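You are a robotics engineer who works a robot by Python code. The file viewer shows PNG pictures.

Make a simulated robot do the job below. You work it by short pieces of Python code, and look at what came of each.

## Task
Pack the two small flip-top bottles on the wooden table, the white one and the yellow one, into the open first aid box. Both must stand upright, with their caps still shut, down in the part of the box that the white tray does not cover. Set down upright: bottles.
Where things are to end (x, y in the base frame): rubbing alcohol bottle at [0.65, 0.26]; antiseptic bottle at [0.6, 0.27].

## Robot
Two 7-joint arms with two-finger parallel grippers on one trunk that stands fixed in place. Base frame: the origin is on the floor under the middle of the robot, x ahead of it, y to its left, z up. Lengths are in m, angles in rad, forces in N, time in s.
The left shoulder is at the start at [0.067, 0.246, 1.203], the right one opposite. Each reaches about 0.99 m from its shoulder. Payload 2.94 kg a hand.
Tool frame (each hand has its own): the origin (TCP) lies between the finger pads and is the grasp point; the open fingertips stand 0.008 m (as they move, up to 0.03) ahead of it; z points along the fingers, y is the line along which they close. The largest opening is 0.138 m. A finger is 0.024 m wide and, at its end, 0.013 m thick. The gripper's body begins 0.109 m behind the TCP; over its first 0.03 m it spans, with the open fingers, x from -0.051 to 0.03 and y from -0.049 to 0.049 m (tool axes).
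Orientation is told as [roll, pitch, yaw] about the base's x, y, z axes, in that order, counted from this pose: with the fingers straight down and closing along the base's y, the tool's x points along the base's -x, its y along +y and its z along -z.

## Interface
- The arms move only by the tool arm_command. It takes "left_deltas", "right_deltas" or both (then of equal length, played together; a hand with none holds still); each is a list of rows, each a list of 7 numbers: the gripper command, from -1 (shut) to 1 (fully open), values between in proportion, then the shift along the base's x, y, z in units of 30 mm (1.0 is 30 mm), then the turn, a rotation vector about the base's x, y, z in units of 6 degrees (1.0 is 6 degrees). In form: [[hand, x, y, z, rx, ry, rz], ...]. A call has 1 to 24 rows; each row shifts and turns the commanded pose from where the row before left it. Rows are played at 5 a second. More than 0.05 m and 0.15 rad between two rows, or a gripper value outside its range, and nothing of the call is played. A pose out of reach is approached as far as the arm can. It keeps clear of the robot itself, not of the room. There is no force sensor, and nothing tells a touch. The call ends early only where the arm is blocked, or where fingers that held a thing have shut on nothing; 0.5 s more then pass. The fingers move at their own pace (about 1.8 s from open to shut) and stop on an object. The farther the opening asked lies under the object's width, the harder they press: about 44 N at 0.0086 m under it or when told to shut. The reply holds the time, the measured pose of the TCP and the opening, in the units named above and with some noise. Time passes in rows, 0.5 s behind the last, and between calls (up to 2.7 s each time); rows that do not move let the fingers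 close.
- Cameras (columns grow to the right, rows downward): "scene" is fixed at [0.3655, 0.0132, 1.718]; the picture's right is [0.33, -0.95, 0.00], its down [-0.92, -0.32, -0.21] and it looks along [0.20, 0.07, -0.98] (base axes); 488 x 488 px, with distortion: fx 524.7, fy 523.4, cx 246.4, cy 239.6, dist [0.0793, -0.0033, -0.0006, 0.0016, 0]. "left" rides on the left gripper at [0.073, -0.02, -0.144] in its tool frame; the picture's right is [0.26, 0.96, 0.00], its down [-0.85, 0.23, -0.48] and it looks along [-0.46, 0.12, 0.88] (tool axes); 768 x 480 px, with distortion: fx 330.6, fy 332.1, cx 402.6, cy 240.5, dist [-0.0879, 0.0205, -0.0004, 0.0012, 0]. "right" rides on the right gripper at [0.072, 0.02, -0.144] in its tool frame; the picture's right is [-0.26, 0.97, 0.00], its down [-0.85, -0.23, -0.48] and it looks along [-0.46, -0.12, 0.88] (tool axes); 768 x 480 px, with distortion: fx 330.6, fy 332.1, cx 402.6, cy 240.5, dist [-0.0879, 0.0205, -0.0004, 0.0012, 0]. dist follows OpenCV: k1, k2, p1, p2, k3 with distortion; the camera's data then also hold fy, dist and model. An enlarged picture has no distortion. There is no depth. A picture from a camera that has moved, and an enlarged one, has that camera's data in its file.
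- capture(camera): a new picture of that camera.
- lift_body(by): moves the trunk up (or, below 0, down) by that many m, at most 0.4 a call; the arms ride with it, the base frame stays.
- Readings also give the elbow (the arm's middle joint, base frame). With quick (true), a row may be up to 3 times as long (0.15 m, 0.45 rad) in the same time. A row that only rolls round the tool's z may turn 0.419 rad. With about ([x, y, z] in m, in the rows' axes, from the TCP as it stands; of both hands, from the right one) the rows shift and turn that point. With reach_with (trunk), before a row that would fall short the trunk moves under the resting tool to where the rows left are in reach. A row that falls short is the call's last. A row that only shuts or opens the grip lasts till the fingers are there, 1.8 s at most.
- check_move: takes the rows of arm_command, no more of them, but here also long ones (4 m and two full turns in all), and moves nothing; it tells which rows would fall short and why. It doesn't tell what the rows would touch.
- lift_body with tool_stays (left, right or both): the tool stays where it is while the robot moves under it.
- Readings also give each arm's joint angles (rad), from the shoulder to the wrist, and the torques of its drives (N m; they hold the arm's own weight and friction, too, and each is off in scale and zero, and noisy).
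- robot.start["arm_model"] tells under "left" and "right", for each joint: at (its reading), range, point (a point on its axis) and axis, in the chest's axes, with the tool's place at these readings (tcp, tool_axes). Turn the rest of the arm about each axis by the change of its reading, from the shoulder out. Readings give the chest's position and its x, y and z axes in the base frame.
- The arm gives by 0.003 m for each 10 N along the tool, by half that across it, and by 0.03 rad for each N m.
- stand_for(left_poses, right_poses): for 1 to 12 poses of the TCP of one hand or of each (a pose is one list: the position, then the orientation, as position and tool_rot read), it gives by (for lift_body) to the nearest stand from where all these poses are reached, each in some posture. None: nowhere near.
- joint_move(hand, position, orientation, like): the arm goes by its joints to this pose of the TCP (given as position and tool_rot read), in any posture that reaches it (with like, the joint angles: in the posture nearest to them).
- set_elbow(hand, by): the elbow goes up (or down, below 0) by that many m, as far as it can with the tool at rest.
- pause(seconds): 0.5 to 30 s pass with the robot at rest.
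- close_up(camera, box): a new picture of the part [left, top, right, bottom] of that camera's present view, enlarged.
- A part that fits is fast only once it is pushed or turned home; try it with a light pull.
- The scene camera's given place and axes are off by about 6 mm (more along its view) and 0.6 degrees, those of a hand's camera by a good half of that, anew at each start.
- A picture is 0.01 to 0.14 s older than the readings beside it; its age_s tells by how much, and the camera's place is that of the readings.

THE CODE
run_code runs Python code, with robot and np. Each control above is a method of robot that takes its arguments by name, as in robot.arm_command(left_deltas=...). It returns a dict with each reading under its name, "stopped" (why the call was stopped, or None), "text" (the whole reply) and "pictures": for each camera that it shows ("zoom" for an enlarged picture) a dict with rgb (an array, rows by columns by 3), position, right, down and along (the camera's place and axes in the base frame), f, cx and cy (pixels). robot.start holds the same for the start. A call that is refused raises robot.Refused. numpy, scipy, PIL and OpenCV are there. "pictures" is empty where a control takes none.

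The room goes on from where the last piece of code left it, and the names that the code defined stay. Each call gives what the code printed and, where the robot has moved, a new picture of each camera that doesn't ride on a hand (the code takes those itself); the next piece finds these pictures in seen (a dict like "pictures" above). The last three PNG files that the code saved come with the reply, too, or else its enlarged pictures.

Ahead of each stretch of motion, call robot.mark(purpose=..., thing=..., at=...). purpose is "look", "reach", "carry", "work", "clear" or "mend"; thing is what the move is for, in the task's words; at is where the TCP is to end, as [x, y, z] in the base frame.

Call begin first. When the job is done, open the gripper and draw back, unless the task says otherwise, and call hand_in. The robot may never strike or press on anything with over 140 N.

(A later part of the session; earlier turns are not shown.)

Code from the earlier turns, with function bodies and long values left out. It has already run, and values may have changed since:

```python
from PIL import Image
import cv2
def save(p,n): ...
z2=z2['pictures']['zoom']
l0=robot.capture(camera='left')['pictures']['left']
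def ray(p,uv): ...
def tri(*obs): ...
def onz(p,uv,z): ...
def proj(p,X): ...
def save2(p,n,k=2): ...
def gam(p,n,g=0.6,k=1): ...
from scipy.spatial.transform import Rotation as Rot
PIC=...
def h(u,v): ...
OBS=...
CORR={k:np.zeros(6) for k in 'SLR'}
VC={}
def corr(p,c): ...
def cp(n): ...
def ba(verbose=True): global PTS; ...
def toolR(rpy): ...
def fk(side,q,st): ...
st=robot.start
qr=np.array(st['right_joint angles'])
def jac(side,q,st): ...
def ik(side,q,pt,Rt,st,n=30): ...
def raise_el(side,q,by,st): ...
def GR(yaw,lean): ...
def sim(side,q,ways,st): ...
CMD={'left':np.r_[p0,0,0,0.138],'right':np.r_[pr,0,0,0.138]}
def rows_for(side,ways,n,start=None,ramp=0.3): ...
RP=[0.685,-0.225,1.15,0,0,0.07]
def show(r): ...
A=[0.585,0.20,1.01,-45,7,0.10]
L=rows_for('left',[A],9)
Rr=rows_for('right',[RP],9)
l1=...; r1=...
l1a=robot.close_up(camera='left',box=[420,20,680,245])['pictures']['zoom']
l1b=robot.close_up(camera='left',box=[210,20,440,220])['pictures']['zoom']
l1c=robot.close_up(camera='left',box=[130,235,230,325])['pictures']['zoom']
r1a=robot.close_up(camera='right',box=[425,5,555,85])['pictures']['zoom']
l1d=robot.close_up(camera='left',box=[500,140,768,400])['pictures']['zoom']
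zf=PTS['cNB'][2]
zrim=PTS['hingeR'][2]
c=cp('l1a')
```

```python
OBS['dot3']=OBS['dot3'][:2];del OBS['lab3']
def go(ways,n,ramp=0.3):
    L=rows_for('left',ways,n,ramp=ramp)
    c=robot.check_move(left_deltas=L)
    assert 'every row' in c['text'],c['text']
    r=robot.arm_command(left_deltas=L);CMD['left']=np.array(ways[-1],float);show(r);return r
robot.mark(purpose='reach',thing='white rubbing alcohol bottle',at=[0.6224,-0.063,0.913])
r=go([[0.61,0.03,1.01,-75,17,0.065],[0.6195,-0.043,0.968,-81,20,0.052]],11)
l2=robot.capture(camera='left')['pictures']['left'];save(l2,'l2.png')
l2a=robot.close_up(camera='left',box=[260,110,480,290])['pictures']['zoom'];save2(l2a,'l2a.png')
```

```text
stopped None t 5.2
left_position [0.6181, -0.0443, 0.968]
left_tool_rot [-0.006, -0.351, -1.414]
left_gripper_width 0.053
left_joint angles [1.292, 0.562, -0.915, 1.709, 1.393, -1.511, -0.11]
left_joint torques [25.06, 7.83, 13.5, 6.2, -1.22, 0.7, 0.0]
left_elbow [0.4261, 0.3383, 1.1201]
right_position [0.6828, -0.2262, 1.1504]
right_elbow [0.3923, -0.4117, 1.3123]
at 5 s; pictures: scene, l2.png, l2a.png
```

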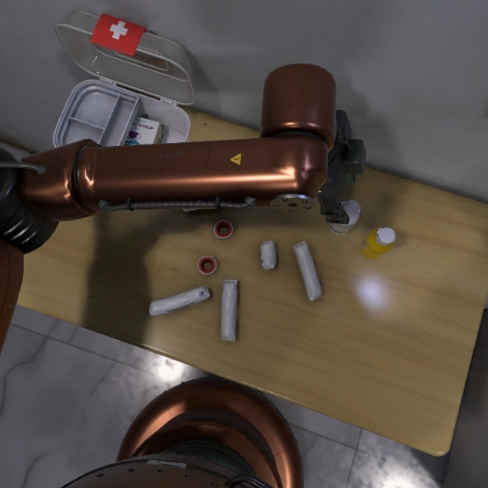

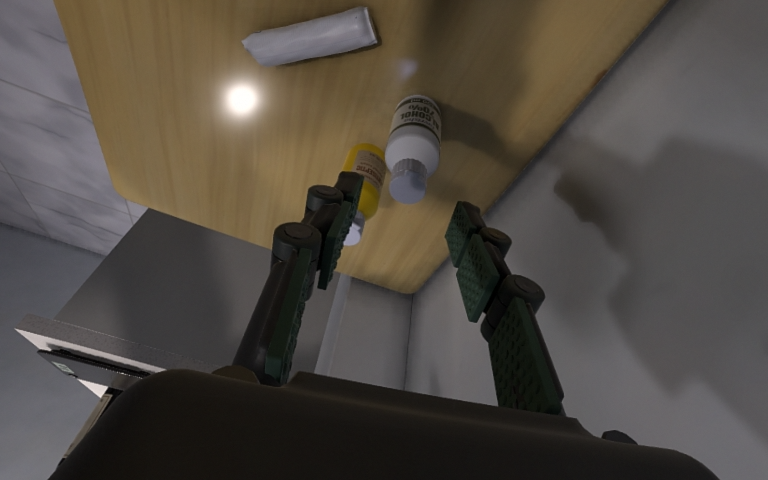

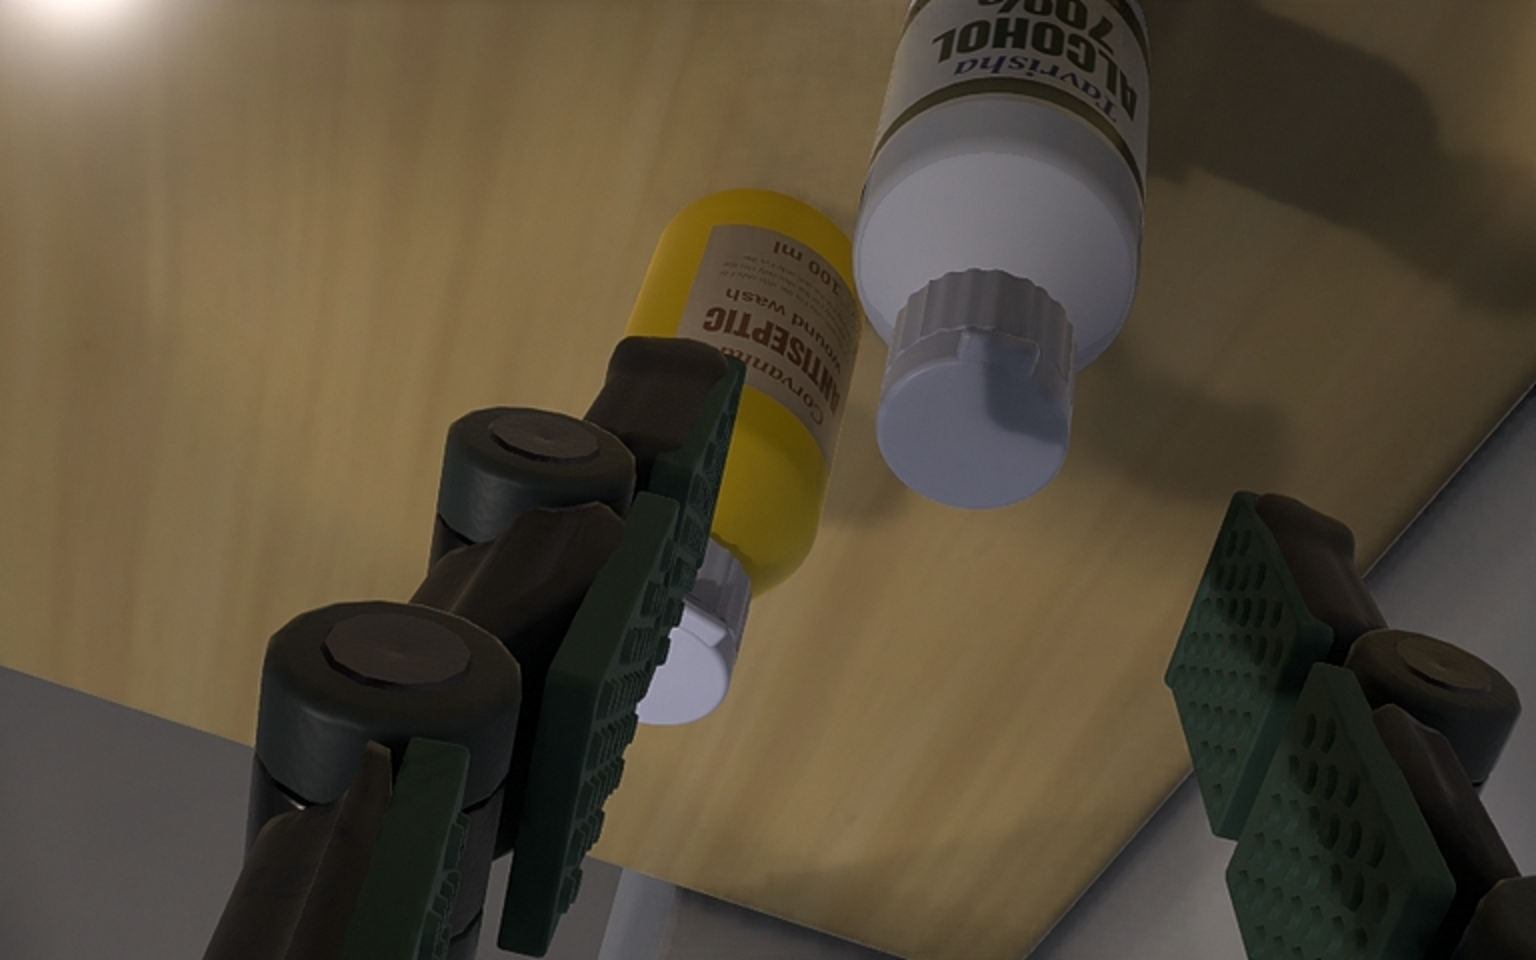

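```python
l2b=robot.close_up(camera='left',box=[300,0,480,215])['pictures']['zoom']
for n,p in dict(l2=l2,l2a=l2a,l2b=l2b).items():PIC[n]=(p,'L','l2')
OBS['wcap'].append(('l2a',h(973,430)))
ba(False)
def circ(c,r,z):
    a=np.linspace(0,2*np.pi,73);return np.stack([c[0]+r*np.cos(a),c[1]+r*np.sin(a),np.full(73,z)],1)
def overlay(n,curves,fn,k=2,pts=()):
    p=cp(n);im=cv2.resize(np.asarray(p['rgb']).astype(np.uint8),None,fx=k,fy=k,interpolation=cv2.INTER_CUBIC)
    for C in curves:
        for uv in proj(p,C): cv2.circle(im,tuple(int(round(x)) for x in (uv+0.5)*k-0.5),1,(0,255,0),-1)
    for X in pts:
        uv=proj(p,X)[0];cv2.circle(im,tuple(int(round(x)) for x in (uv+0.5)*k-0.5),9,(255,0,0),1)
    Image.fromarray(im).save(fn)
w=PTS['wcap'];y=PTS['ycap'];print(w,y)
def bottle(w):return [circ(w,0.0127,w[2]),circ(w,0.0133,w[2]-0.02),circ(w,0.021,w[2]-0.036),circ(w,0.021,w[2]-0.104)]
overlay('l2b',bottle(w)+bottle(y),'o.png',pts=[PTS['dot3']])
# fingertips in the tool frame
st2=r;P2=np.array(r['left_position']);R2=toolR(r['left_tool_rot']);c=cp('l2a')
print('cam in tool',R2.T@(c['position']-P2))
for uv,yy in [((745,361),-0.0265),((1234,493),0.0265),((1166,680),0.0265),((1305,638),0.0265)]:
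    o,d=ray(c,h(*uv));o=R2.T@(o-P2);d=R2.T@d;print(uv,(o+d*(yy-o[1])/d[1]).round(4),(o+d*(0.012-o[0])/d[0]).round(4))
print('cap in tool',R2.T@(w-P2))
```

```text
[ 0.62469741 -0.07200015  0.89977888] [ 0.59877984 -0.13840216  0.89994277]
cam in tool [ 0.07016236 -0.02095955 -0.1430546 ]
(745, 361) [ 0.0155 -0.0265  0.021 ] [ 0.012  -0.0269  0.0317]
(1234, 493) [0.0127 0.0265 0.0288] [0.012  0.0271 0.0309]
(1166, 680) [-0.01    0.0265  0.0276] [ 0.012   0.0135 -0.0192]
(1305, 638) [ 0.0144  0.0265 -0.0093] [ 0.012   0.0286 -0.0034]
cap in tool [-0.00320262  0.00263387  0.07380889]
at 5 s; pictures: o.png
```

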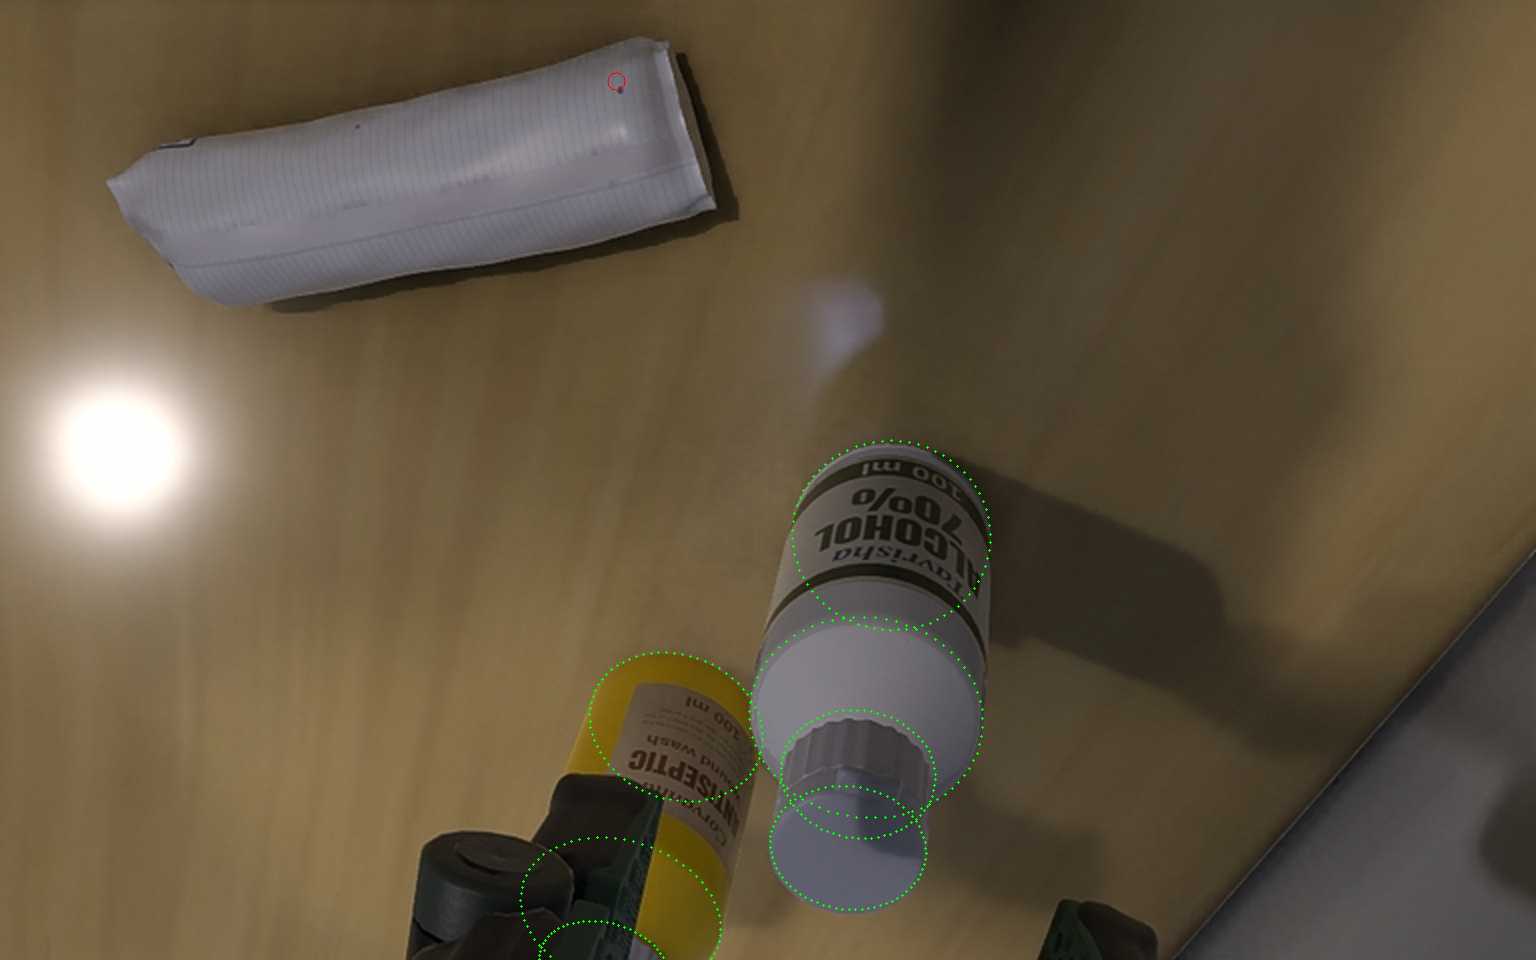

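```python
OBS['dot3'].append(('l2b',h(620,90)));OBS['dot4']=[('l1b',h(175,725)),('l2b',h(357,126))]
ba()
w=PTS['wcap'].copy()
def tcp_for(top,yaw,lean): return np.array(top)+[0,0,-0.012]-0.0236*GR(yaw,lean)[:,2]
print('cmd vs read',CMD['left'][:3]-np.array(r['left_position']))
# the start reading was noisy: re-base the tracked pose on the three readings so far
off=(np.zeros(3)+(np.array([0.5849,0.1995,1.0116])-np.array(A[:3]))+(np.array(r['left_position'])-CMD['left'][:3]))/3
CMD['left'][:3]+=off
G=tcp_for(w,-81,20);print(off,G)
robot.mark(purpose='reach',thing='white rubbing alcohol bottle',at=[float(v) for v in G])
L=rows_for('left',[[*G,-81,20,0.046]],6,ramp=0.4)+[[0.012/0.069-1,0,0,0,0,0,0]]
r=robot.arm_command(left_deltas=L);show(r);CMD['left']=np.array([*G,-81,20,0.012]);Gw=G.copy()
l3=robot.capture(camera='left')['pictures']['left']
l3a=robot.close_up(camera='left',box=[310,90,510,290])['pictures']['zoom'];PIC['l3a']=(l3a,'L','l3')
def bottle(w):return [circ(w,0.0127,w[2]),circ(w,0.021,w[2]-0.035),circ(w,0.021,w[2]-0.104)]
overlay('l3a',bottle(w),'o.png')
```

```text
S [-1.4  5.2 -4.9 -8.  -2.1 -2.9]
L [-1.1  2.1  1.   0.2  0.6 -3.7]
R [-0.7 -0.6  2.3  0.2 -1.4 -0.6]
l0 [-0.1  0.   0.1 -0.1 -0.  -0.3]
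l1 [0.2 0.1 0.1 0.  0.2 0.1]
l2 [-0.2  0.  -0.1  0.1 -0.2 -0.1]
r0 [ 0.  -0.1  0.   0.1  0.  -0. ]
r1 [-0.1  0.   0.  -0.1 -0.1  0. ]
wcap [ 0.6251 -0.0727  0.899 ] sd [1.5 1.7 2.9] [('z2', 0.7), ('zr', 0.1), ('r1a', 0.2), ('l2a', 0.2)]
ycap [ 0.5992 -0.1393  0.8997] sd [1.5 1.9 3. ] [('z2', 0.2), ('zr', 0.2), ('r1a', 0.2), ('l1c', 0.2)]
cFT [0.6795 0.29   0.8451] sd [2.  1.4 3.8] [('za', 0.1), ('zl', 0.1), ('l1a', 0.2)]
cNT [0.6229 0.2856 0.8453] sd [1.7 1.3 3.8] [('za', 0.2), ('zl', 0.1), ('l1a', 0.4)]
cNB [0.6224 0.2854 0.7978] sd [1.8 1.3 4.2] [('za', 0.1), ('zl', 0.1), ('l1a', 0.2)]
lab1 [0.5965 0.1785 0.8474] sd [1.4 1.2 3.5] [('zb', 0.3), ('zc', 0.3), ('l1b', 0.0)]
lab2 [0.6164 0.1443 0.8478] sd [1.5 1.3 3.4] [('zb', 0.2), ('zc', 0.3), ('l1b', 0.5)]
lab4 [0.5702 0.1631 0.8341] sd [1.3 1.2 3.5] [('zb', 0.2), ('zc', 0.4), ('l1b', 0.5)]
tape [0.5408 0.1215 0.8096] sd [1.2 1.2 3.6] [('zb', 0.2), ('zc', 0.4), ('l1b', 0.4)]
dot1 [0.5415 0.0396 0.8154] sd [1.2 1.5 3.5] [('zb', 0.2), ('zc', 0.2), ('l1b', 0.4)]
spot [0.7245 0.2251 0.79  ] sd [2.7 2.4 5.7] [('z1', 0.2), ('zr3', 0.2), ('r1', 0.2)]
div [0.6935 0.3629 0.8762] sd [2.4 1.7 4. ] [('z1', 0.4), ('zl', 0.1), ('l1a', 0.4)]
tape2 [0.4706 0.1263 0.809 ] sd [1.1 1.1 3.8] [('zb', 0.1), ('l1b', 0.1)]
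dot2 [0.5182 0.0368 0.8157] sd [1.2 1.4 3.6] [('zb', 0.2), ('l1b', 0.2)]
dot3 [ 0.5497 -0.0132  0.8143] sd [1.2 1.5 3.5] [('zb', 0.7), ('l1b', 0.1), ('l2b', 0.5)]
divT [0.6249 0.3631 0.8791] sd [2.1 1.6 4.2] [('zl', 0.5), ('l1a', 0.6)]
divE [0.6252 0.4296 0.8768] sd [2.2 2.2 4.5] [('zl', 0.5), ('l1a', 0.6)]
hingeR [0.7056 0.277  0.884 ] sd [2.1 1.4 3.5] [('zl', 0.4), ('l1a', 0.2), ('za', 0.4)]
hingeL [0.7051 0.3869 0.8843] sd [3.  1.9 4.4] [('zl', 0.1), ('l1a', 0.1)]
latch [0.5538 0.3079 0.8778] sd [1.4 1.2 3.7] [('zl', 0.7), ('l1a', 1.1), ('za', 0.4)]
cross [0.7202 0.3328 1.0389] sd [2.5 1.9 3.3] [('z1', 0.4), ('l1', 0.5)]
redc [0.6913 0.2998 1.0365] sd [2.3 1.7 3.2] [('z1', 0.3), ('l1', 0.3)]
dot4 [ 0.5099 -0.0383  0.8109] sd [1.2 1.9 3.9] [('l1b', 0.2), ('l2b', 0.1)]
cmd vs read [0.0014 0.0013 0.    ]
[-0.0005     -0.0006      0.00053333] [ 0.62380672 -0.06475781  0.90915241]
stopped None t 7.9
left_position [0.6233, -0.0631, 0.9075]
left_tool_rot [0.0, -0.346, -1.415]
left_gripper_width 0.0258
left_joint angles [1.237, 0.496, -0.983, 1.639, 1.3, -1.435, -0.14]
left_joint torques [25.3, 6.48, 13.3, 6.64, -1.11, 0.67, -0.09]
left_elbow [0.4195, 0.32, 1.0914]
right_position [0.6828, -0.2262, 1.1503]
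right_elbow [0.3914, -0.4129, 1.3138]
at 8 s; pictures: scene, o.png
```

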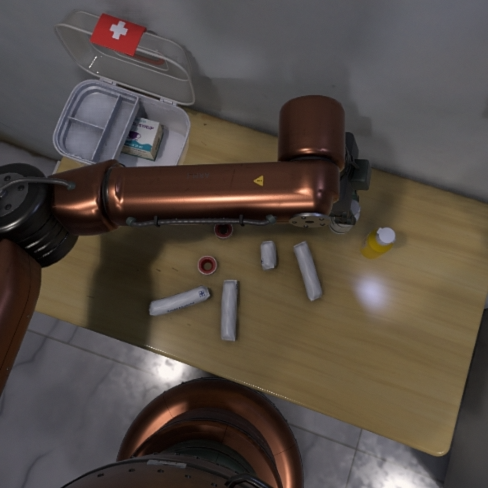

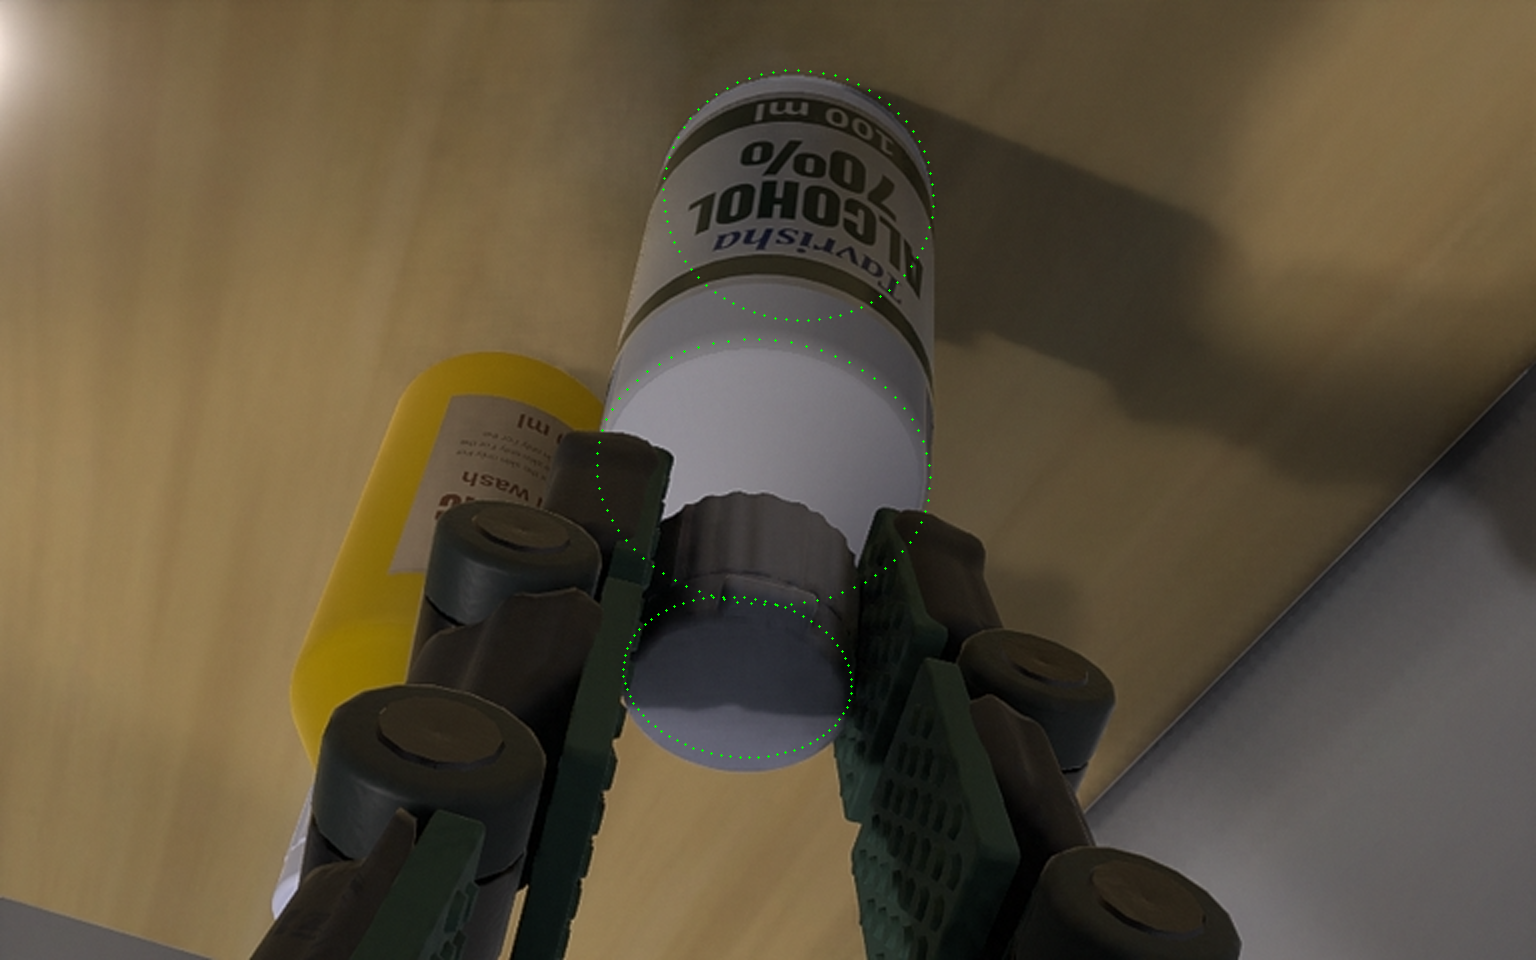

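```python
Tw=tcp_for([0.648,0.2625,0.899+0.0035],-35,20);print(Tw)
def extent(rows,side='left'):
    p=CMD[side][:3].copy();R=GR(*CMD[side][3:5]);out=[]
    K=np.array([[x,y,z] for x in (-0.051,0.03) for y in (-0.049,0.049) for z in (-0.109,-0.14)]+[[x,y,z] for x in (-0.013,0.013) for y in (-0.055,0.055) for z in (0,-0.05)])
    for row in rows:
        p=p+np.array(row[1:4])*0.03;R=Rot.from_rotvec(np.array(row[4:])*np.radians(6)).as_matrix()@R
        X=K@R.T+p;out.append((p.round(3),X[X[:,0].argmax()].round(3)))
    return out
ways=[[Gw[0],Gw[1]+0.004,0.95,-81,20,0.012],[0.624,0.02,1.015,-68,20,0.012],[0.63,0.16,1.027,-45,20,0.012],[Tw[0],Tw[1],1.02,-35,20,0.012]]
ex=extent(rows_for('left',ways,17))
print(max(e[1][0] for e in ex))
assert max(e[1][0] for e in ex)<0.685
robot.mark(purpose='carry',thing='white rubbing alcohol bottle',at=[float(v) for v in Tw])
r=go(ways,17)
l4=robot.capture(camera='left')['pictures']['left'];save(l4,'l4.png')
l4a=robot.close_up(camera='left',box=[310,70,510,290])['pictures']['zoom'];PIC['l4a']=(l4a,'L','l4');PIC['l4']=(l4,'L','l4')
wt=np.array([0.648,0.2625,0.899+1.02-Gw[2]])
overlay('l4a',bottle(wt)+[circ(wt,0.021,0.798),circ(wt,0.021,0.845)],'o.png',pts=[PTS[k] for k in ('cFT','cNT','cNB','div','divT','hingeR','hingeL','latch')])
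```

```text
[0.64138807 0.26712972 0.91267675]
0.683
stopped stopped in row 8 (left hand): the held thing left the tool; the commanded pose is now the measured one t 10.0
left_position [0.6247, 0.0401, 1.0177]
left_tool_rot [-0.004, -0.346, -1.124]
left_gripper_width 0.0121
left_joint angles [1.264, 0.747, -0.822, 1.862, 1.408, -1.573, 0.152]
left_joint torques [24.73, 8.12, 12.93, 5.15, -1.1, 0.53, -0.17]
left_elbow [0.4043, 0.4056, 1.1439]
right_position [0.6816, -0.2268, 1.1507]
right_elbow [0.3904, -0.4105, 1.3158]
at 10 s; pictures: scene, l4.png, o.png
```

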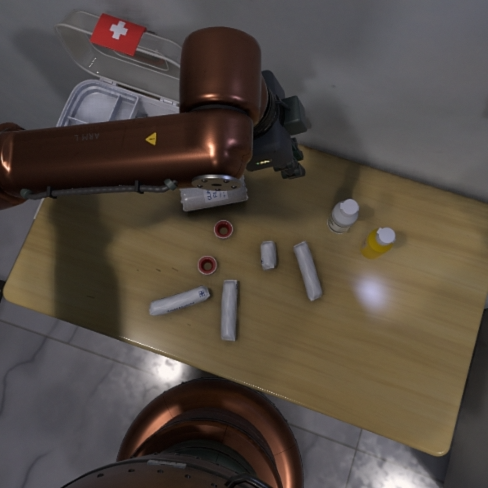

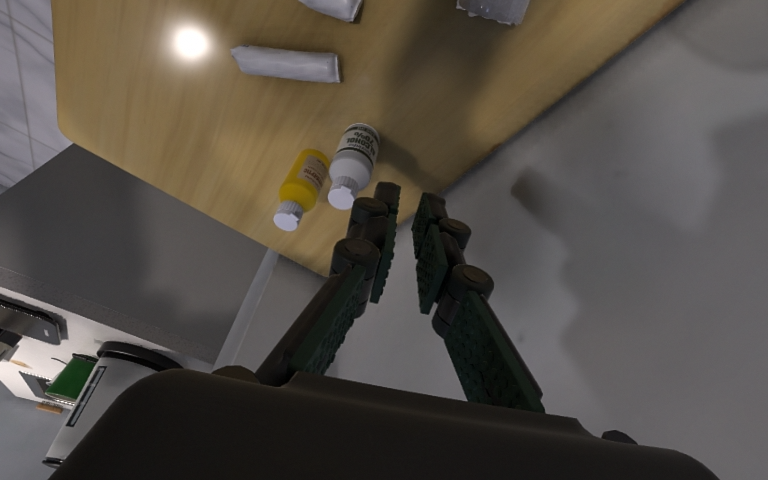

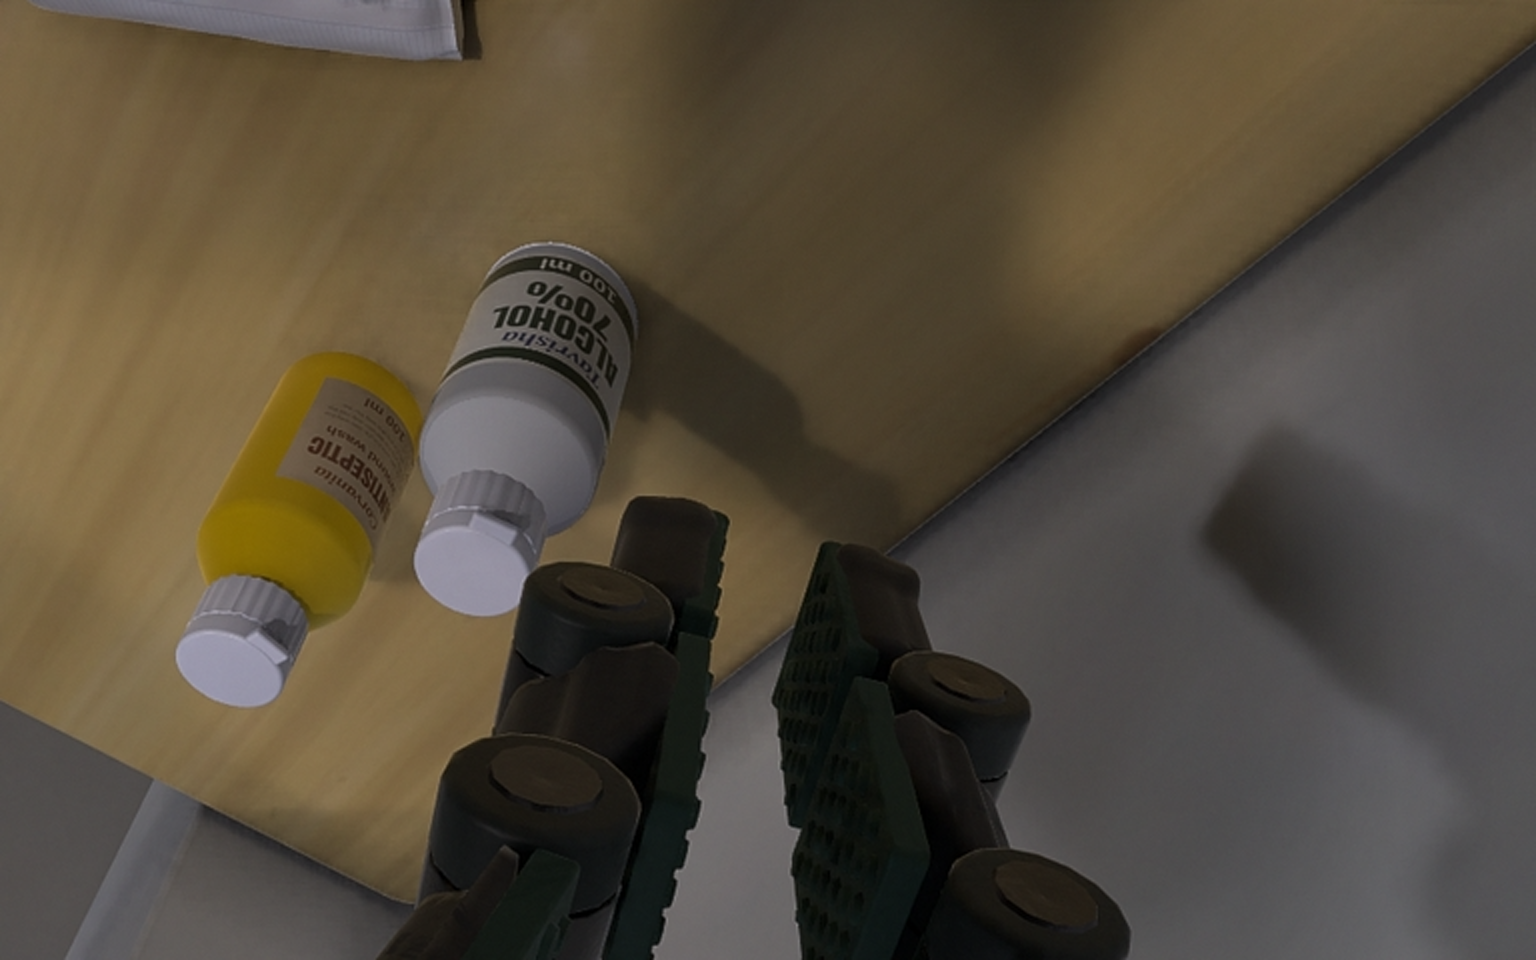

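```python
r4=r
CMD['left']=np.array([*r['left_position'],np.degrees(r['left_tool_rot'][2]),-np.degrees(r['left_tool_rot'][1]),0.012])
z4=robot.close_up(camera='scene',box=[315,185,410,280])['pictures']['zoom'];PIC['z4']=(z4,'S','s')
r4a=robot.close_up(camera='right',box=[425,5,555,85])['pictures']['zoom'];PIC['r4a']=(r4a,'R','r4')
Image.fromarray(np.hstack([z2['rgb'],z4['rgb']]).astype(np.uint8)).save('cmp.png')
Image.fromarray(np.vstack([r1a['rgb'],r4a['rgb']]).astype(np.uint8)).save('cmp2.png')
a=np.asarray(l3a['rgb']).astype(float)[170:450,230:560];im=Image.fromarray((255*(a/255)**0.5).astype(np.uint8));im.resize((im.width*4,im.height*4),Image.BICUBIC).save('g.png')
for n,uvs in (('l3a',[(672,452),(878,511),(645,585),(925,643)]),('l4a',[(729,517),(822,543),(712,637),(853,678)]),('l2a',[(745,361),(1234,493),(1305,638)])):
    p=PIC[n][0];q=dict(p);q['position']=np.array([0.073,-0.02,-0.144]);Rt=toolR(st['left_tool_rot']).T
    for k in ('right','down','along'):q[k]=Rt@l0[k]
    q=corr(q,CORR['L'])
    for uv in uvs:
        o,d=ray(q,h(*uv));print(n,uv,(o+d*(0.012-o[0])/d[0]).round(4))
print(np.cumsum(np.array(rows_for('left',ways,17,start=np.array([*Gw,-81,20,0.012])))[:9,1:4]*0.03,0).round(4))
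print([repr(x[0]) for x in rows_for('left',ways,17,start=np.array([*Gw,-81,20,0.012]))][:9],0.012/0.069-1)
print(r4['text'])
```

```text
l3a (672, 452) [ 0.012  -0.0117  0.0313]
l3a (878, 511) [0.012  0.0134 0.0296]
l3a (645, 585) [ 0.012  -0.0129 -0.0086]
l3a (925, 643) [ 0.012   0.0153 -0.0056]
l4a (729, 517) [ 0.012  -0.0053  0.0296]
l4a (822, 543) [0.012  0.0072 0.029 ]
l4a (712, 637) [ 0.012  -0.0069 -0.0093]
l4a (853, 678) [ 0.012   0.0084 -0.0107]
l2a (745, 361) [ 0.012  -0.0262  0.0311]
l2a (1234, 493) [0.012  0.0278 0.0301]
l2a (1305, 638) [ 0.012   0.0293 -0.0043]
[[0.000e+00 1.000e-04 5.000e-03]
 [0.000e+00 9.000e-04 1.910e-02]
 [0.000e+00 3.600e-03 3.860e-02]
 [0.000e+00 1.300e-02 5.970e-02]
 [1.000e-04 3.550e-02 8.190e-02]
 [1.000e-04 6.420e-02 9.920e-02]
 [2.000e-04 9.150e-02 1.070e-01]
 [9.000e-04 1.192e-01 1.111e-01]
 [2.000e-03 1.489e-01 1.143e-01]]
['-0.8260869565217391', '-0.8260869565217391', '-0.8260869565217391', '-0.8260869565217391', '-0.8260869565217391', '-0.8260869565217391', '-0.8260869565217391', '-0.8260869565217391', '-0.8260869565217391'] -0.8260869565217391
t: 10.0
left_position: [0.6247, 0.0401, 1.0177]
left_tool_rot: [-0.004, -0.346, -1.124]
left_gripper_width: 0.0121
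left_joint angles: [1.264, 0.747, -0.822, 1.862, 1.408, -1.573, 0.152]
left_joint torques: [24.73, 8.12, 12.93, 5.15, -1.1, 0.53, -0.17]
left_elbow: [0.4043, 0.4056, 1.1439]
right_position: [0.6816, -0.2268, 1.1507]
right_tool_rot: [0.004, 0.003, 0.002]
right_gripper_width: 0.0696
right_joint angles: [1.737, 0.935, -1.157, 1.37, 1.778, -1.827, 0.848]
right_joint torques: [25.04, 7.86, 10.12, -1.04, -1.14, 0.09, 0.02]
right_elbow: [0.3904, -0.4105, 1.3158]
left joints allow a turn about the tool's z of: [3.142, -2.967]
trunk travel left (down, up): [-0.366, 0.368]
chest position: [0.0288, -0.0011, 1.1952]
chest axes: [[0.9971, -0.0001, -0.0756], [0.0001, 1.0, 0.0003], [0.0756, -0.0003, 0.9971]]
stopped in row 8 (left hand): the held thing left the tool; the commanded pose is now the measured one
at 10 s; pictures: cmp.png, cmp2.png, g.png
```

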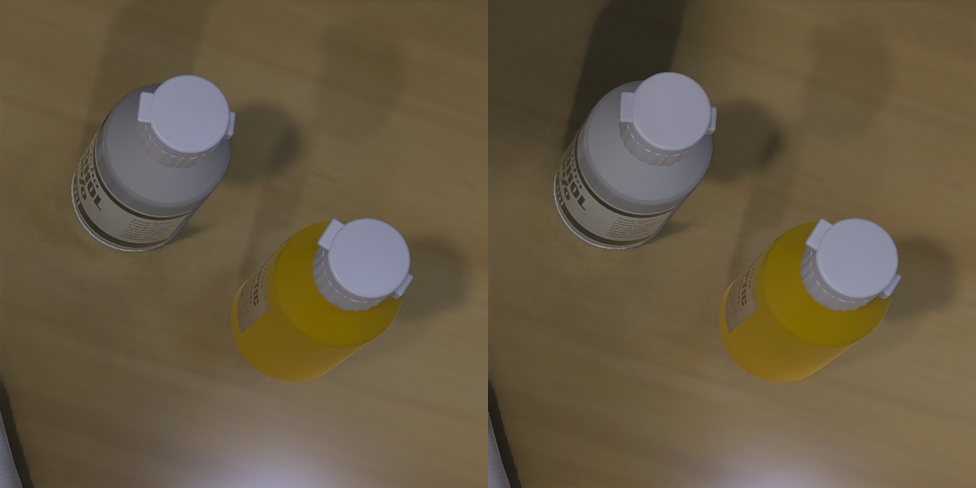

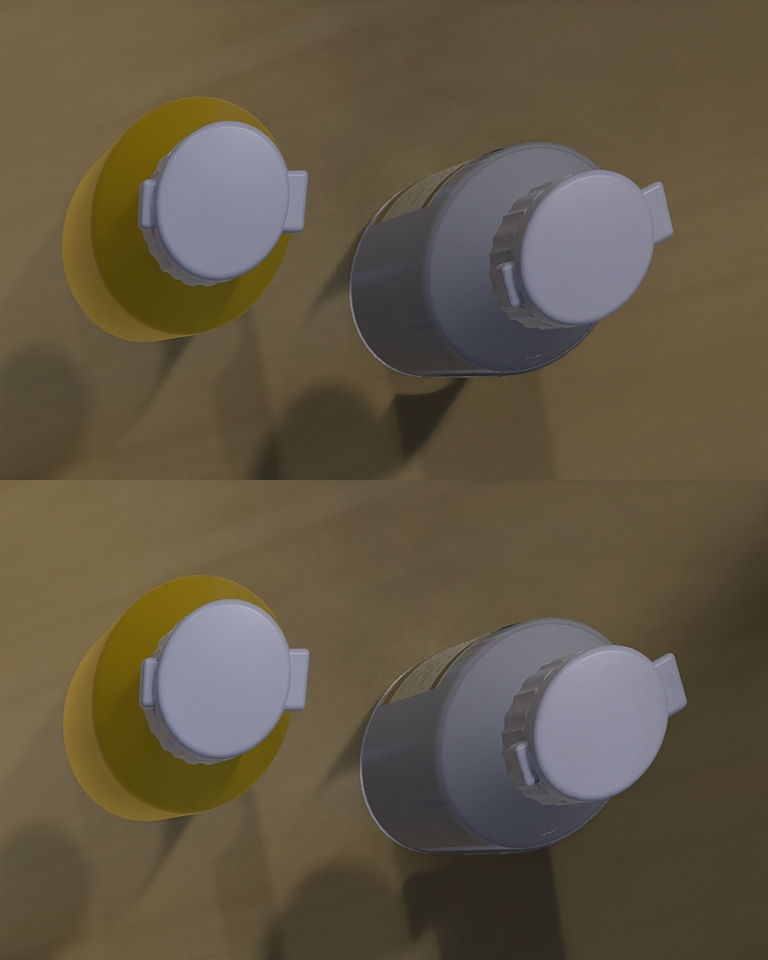

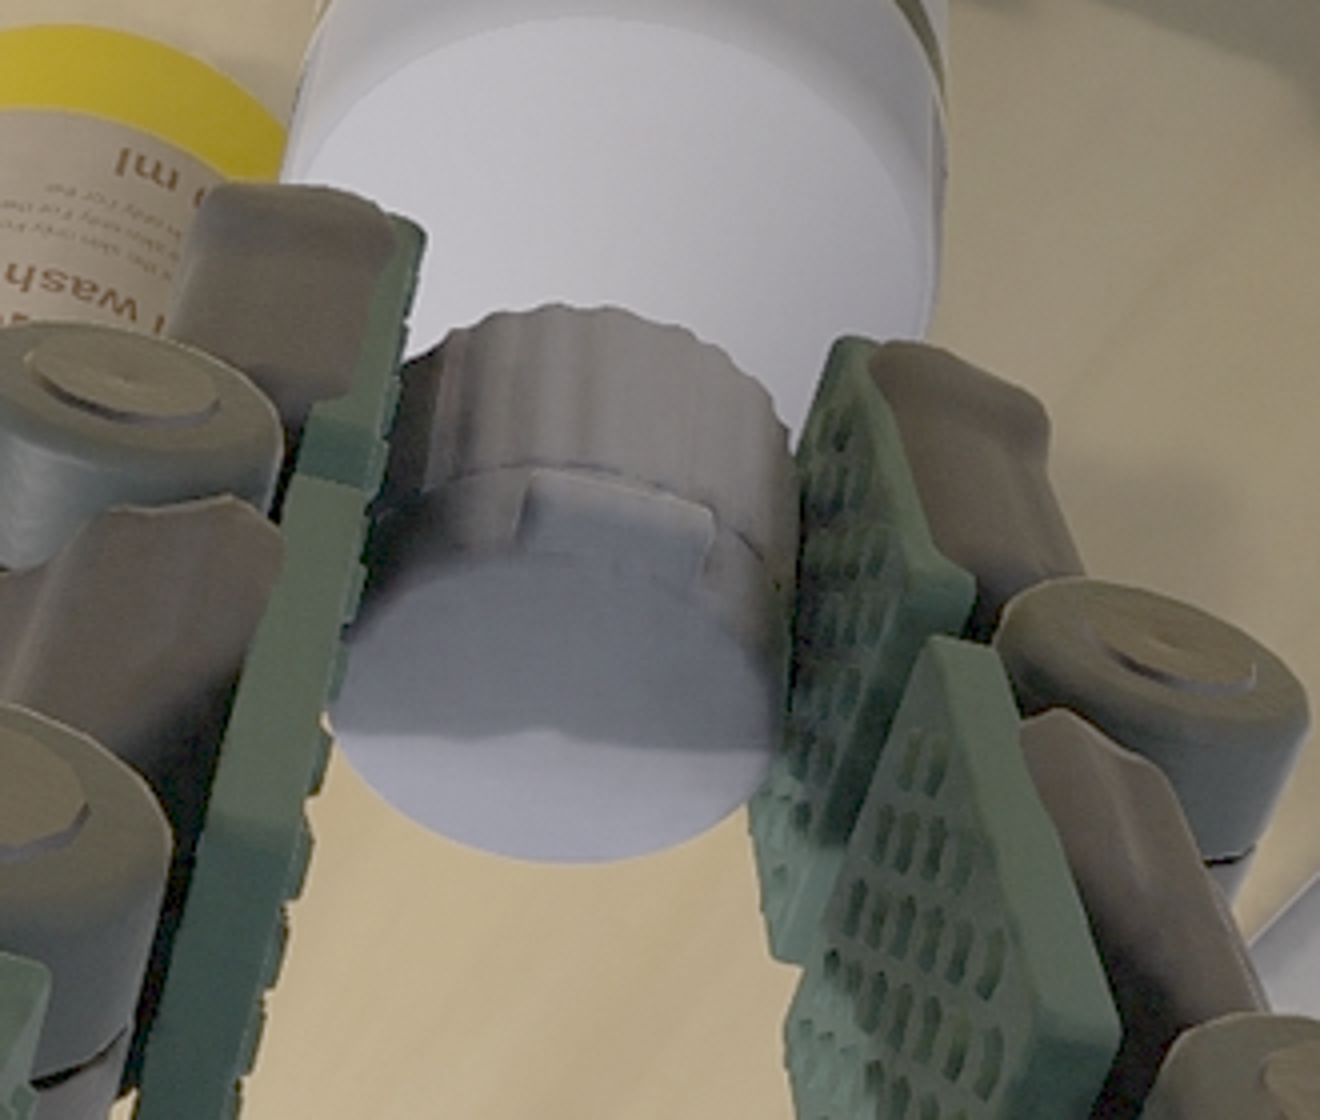

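```python
OBS['ylab1']=[('l2a',h(714,225)),('l3a',h(449,394)),('l4a',h(327,378))]
OBS['ylab2']=[('l3a',h(386,574)),('l4a',h(276,477)),('l1c',(402,160))]
OBS['ycap']+=[('l4a',h(231,667)),('r4a',(225,679-480))]
OBS['wcap2']=[('l4a',h(472,566)),('z4',(671-488,111)),('r4a',(600,724-480))]
ba(False)
for k in 'SLR':print(k,(CORR[k]*1000).round(1))
for v in VC:print(v,(VC[v]*1000).round(1))
for k in ('wcap','wcap2','ycap','ylab1','ylab2','cNB','cNT','cFT','hingeR'):print(k,PTS[k].round(4))
# label mark of the white bottle before, in the grasp, and after
def oncyl(n,uv,c,rr=0.021):
    o,d=ray(cp(n),uv);a=d[:2]@d[:2];b=2*d[:2]@(o[:2]-c[:2]);cc=(o[:2]-c[:2])@(o[:2]-c[:2])-rr*rr
    return o+d*(-b-np.sqrt(b*b-4*a*cc))/2/a
m=oncyl('l2a',h(933,38),PTS['wcap']);print(m,onz(cp('l3a'),h(690,204),m[2]),onz(cp('l4a'),h(495,307),m[2]))
print('cap in grasp',onz(cp('l3a'),(230+557/4,170+711/4),PTS['wcap'][2]))
def bottle(w):return [circ(w,0.013,w[2]),circ(w,0.0132,w[2]-0.018),circ(w,0.021,w[2]-0.035),circ(w,0.021,w[2]-0.104)]
overlay('l3a',bottle(PTS['wcap'])+bottle(PTS['ycap']),'o.png')
```

```text
S [-1.8  5.3 -4.4 -7.8 -2.3 -2.9]
L [-0.7  2.4  0.4  0.7 -0.4 -4.3]
R [-0.2 -0.9  1.7  0.7 -1.4 -0.6]
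l0 [-0.1 -0.   0.1 -0.1 -0.  -0.2]
r0 [ 0.2 -0.   0.   0.   0.2  0. ]
l1 [ 0.2  0.2  0.  -0.1  0.1  0. ]
r1 [ 0.1  0.1  0.  -0.1  0.1  0.2]
l2 [-0.4  0.1 -0.1  0.  -0.4 -0.2]
l3 [ 0.3  0.   0.1 -0.1  0.3  0. ]
l4 [ 0.  -0.1 -0.1  0.3 -0.   0.1]
r4 [-0.3 -0.1 -0.   0.1 -0.4 -0.3]
wcap [ 0.6246 -0.072   0.9   ]
wcap2 [ 0.6248 -0.07    0.9003]
ycap [ 0.5988 -0.1384  0.9012]
ylab1 [ 0.5856 -0.1167  0.8158]
ylab2 [ 0.5861 -0.1249  0.8505]
cNB [0.6219 0.2853 0.7991]
cNT [0.6224 0.2856 0.8464]
cFT [0.679  0.29   0.8462]
hingeR [0.705  0.2771 0.8851]
[ 0.60612543 -0.06208249  0.82583301] [ 0.607  -0.0628  0.8258] [ 0.606  -0.0611  0.8258]
cap in grasp [ 0.6264 -0.0737  0.9   ]
at 10 s; pictures: o.png
```

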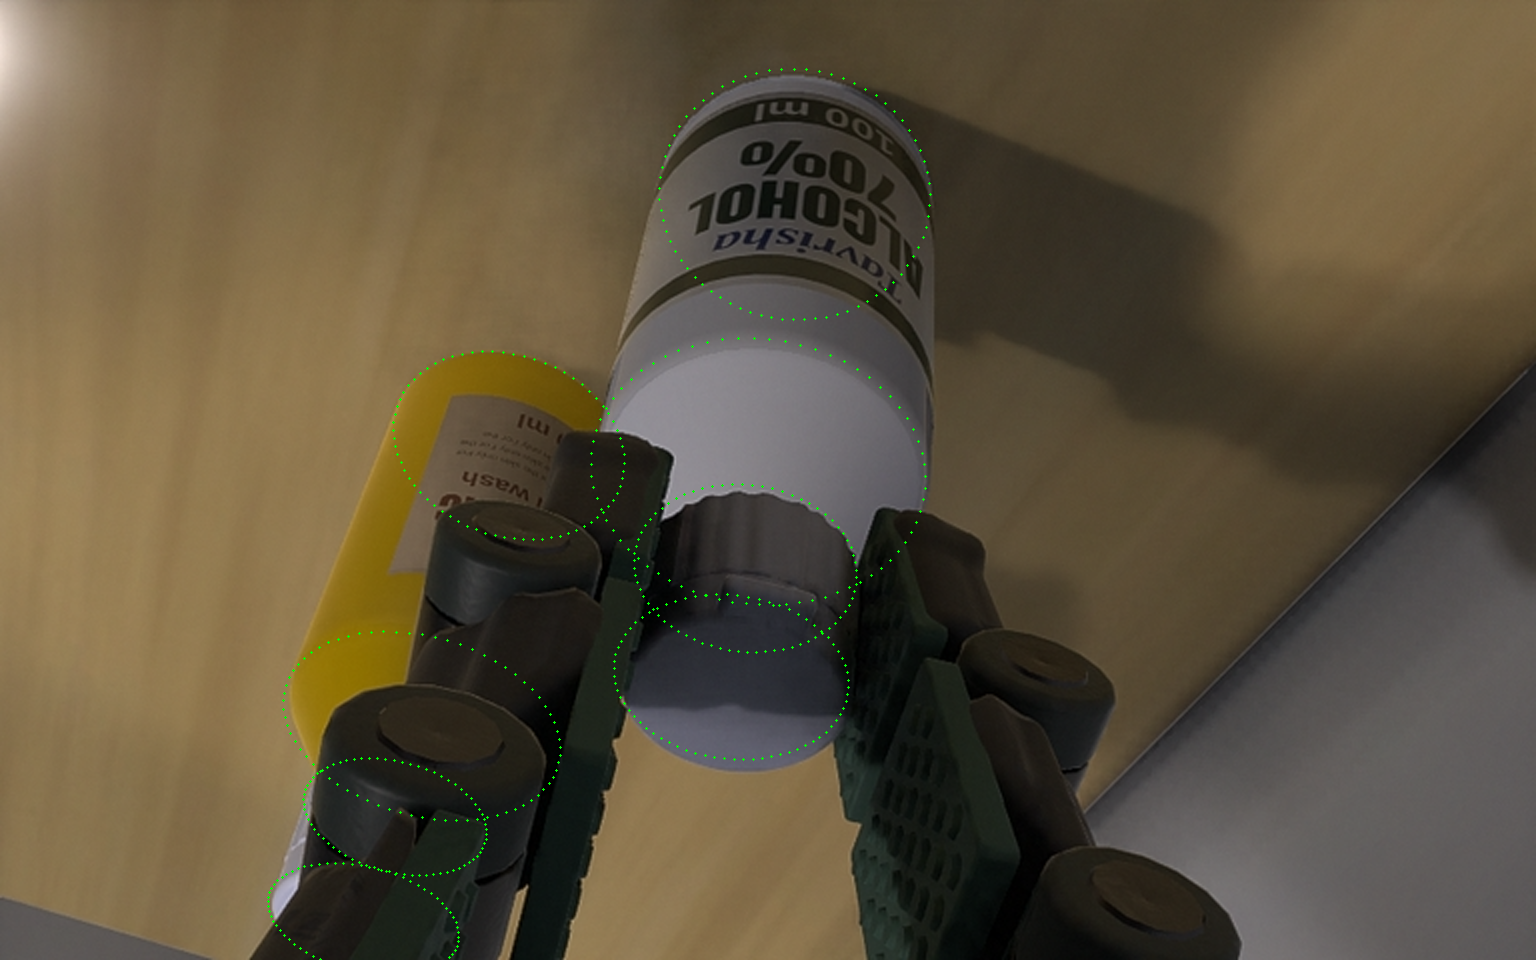

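```python
w=PTS['wcap2'].copy();G=tcp_for(w,-81,20)+[-0.0005,0,0.0005];print(G)
robot.mark(purpose='mend',thing='white rubbing alcohol bottle',at=[float(v) for v in G])
pre=G-0.05*GR(-81,20)[:,2]
L=rows_for('left',[[*pre,-80,20,0.05],[*G,-81,20,0.05]],11,ramp=0.4)+[[-1,0,0,0,0,0,0]]
r=robot.arm_command(left_deltas=L);show(r);print(r['text']);CMD['left']=np.array([*G,-81,20,0.0]);Gw=G.copy();r5=r
l5a=robot.close_up(camera='left',box=[310,90,510,290])['pictures']['zoom'];PIC['l5a']=(l5a,'L','l5')
overlay('l5a',bottle(w),'o.png')
```

```text
[ 0.62301066 -0.06203842  0.91096859]
stopped None t 13.7
left_position [0.6233, -0.0625, 0.9111]
left_tool_rot [-0.009, -0.351, -1.41]
left_gripper_width 0.0258
left_joint angles [1.232, 0.501, -0.974, 1.644, 1.309, -1.436, -0.14]
left_joint torques [24.63, 7.05, 12.87, 6.83, -1.08, 0.51, -0.07]
left_elbow [0.4158, 0.3235, 1.0923]
right_position [0.6813, -0.2265, 1.151]
right_elbow [0.3904, -0.4105, 1.3158]
t: 13.7
left_position: [0.6233, -0.0625, 0.9111]
left_tool_rot: [-0.009, -0.351, -1.41]
left_gripper_width: 0.0258
left_joint angles: [1.232, 0.501, -0.974, 1.644, 1.309, -1.436, -0.14]
left_joint torques: [24.63, 7.05, 12.87, 6.83, -1.08, 0.51, -0.07]
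left_elbow: [0.4158, 0.3235, 1.0923]
right_position: [0.6813, -0.2265, 1.151]
right_tool_rot: [0.004, 0.003, 0.002]
right_gripper_width: 0.0696
right_joint angles: [1.737, 0.935, -1.157, 1.37, 1.778, -1.827, 0.848]
right_joint torques: [24.55, 7.68, 9.95, -1.06, -1.19, 0.23, 0.01]
right_elbow: [0.3904, -0.4105, 1.3158]
left joints allow a turn about the tool's z of: [2.793, -3.491]
trunk travel left (down, up): [-0.366, 0.368]
chest position: [0.0285, -0.0008, 1.1953]
chest axes: [[0.9972, 0.0, -0.0753], [0.0, 1.0, 0.0001], [0.0753, -0.0001, 0.9972]]
at 14 s; pictures: scene, o.png
```

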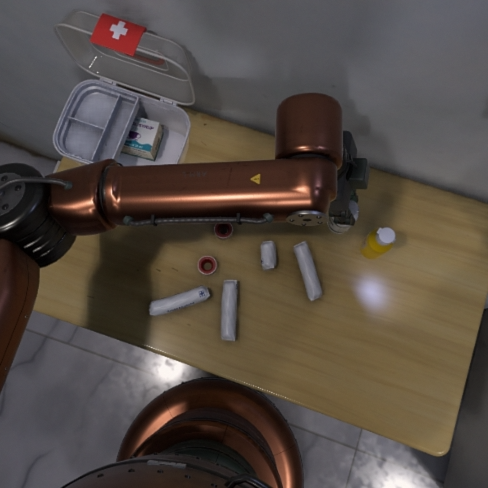

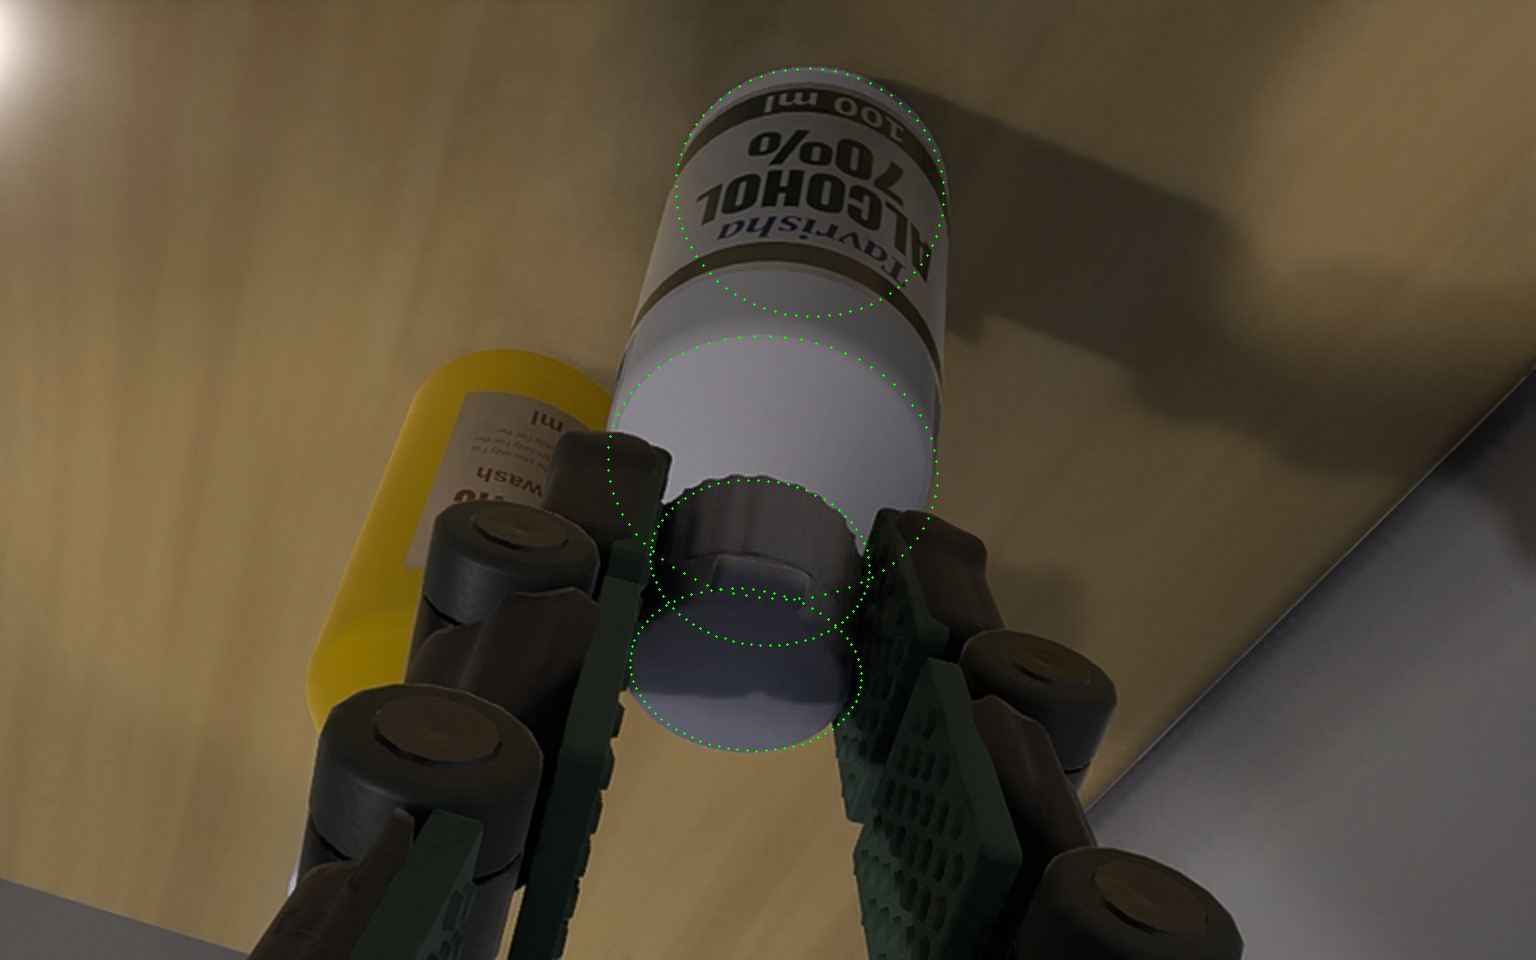

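```python
Tw=tcp_for([0.648,0.2625,w[2]+0.0035],-35,20)
robot.mark(purpose='carry',thing='white rubbing alcohol bottle',at=[float(v) for v in Tw])
r=go([[Gw[0],Gw[1],Gw[2]+0.015,-81,20,0.0]],4,ramp=0.5)
l6a=robot.close_up(camera='left',box=[310,90,510,290])['pictures']['zoom'];PIC['l6a']=(l6a,'L','l6')
overlay('l6a',bottle(w+[0,0,0.015]),'o.png')
```

```text
stopped None t 15.0
left_position [0.6236, -0.0621, 0.9266]
left_tool_rot [-0.007, -0.351, -1.413]
left_gripper_width 0.0258
left_joint angles [1.253, 0.503, -0.96, 1.649, 1.326, -1.457, -0.131]
left_joint torques [26.36, 7.03, 13.68, 6.83, -1.04, 0.61, -0.05]
left_elbow [0.4205, 0.3207, 1.0991]
right_position [0.6815, -0.2265, 1.1509]
right_elbow [0.3904, -0.4105, 1.3158]
at 15 s; pictures: scene, o.png
```

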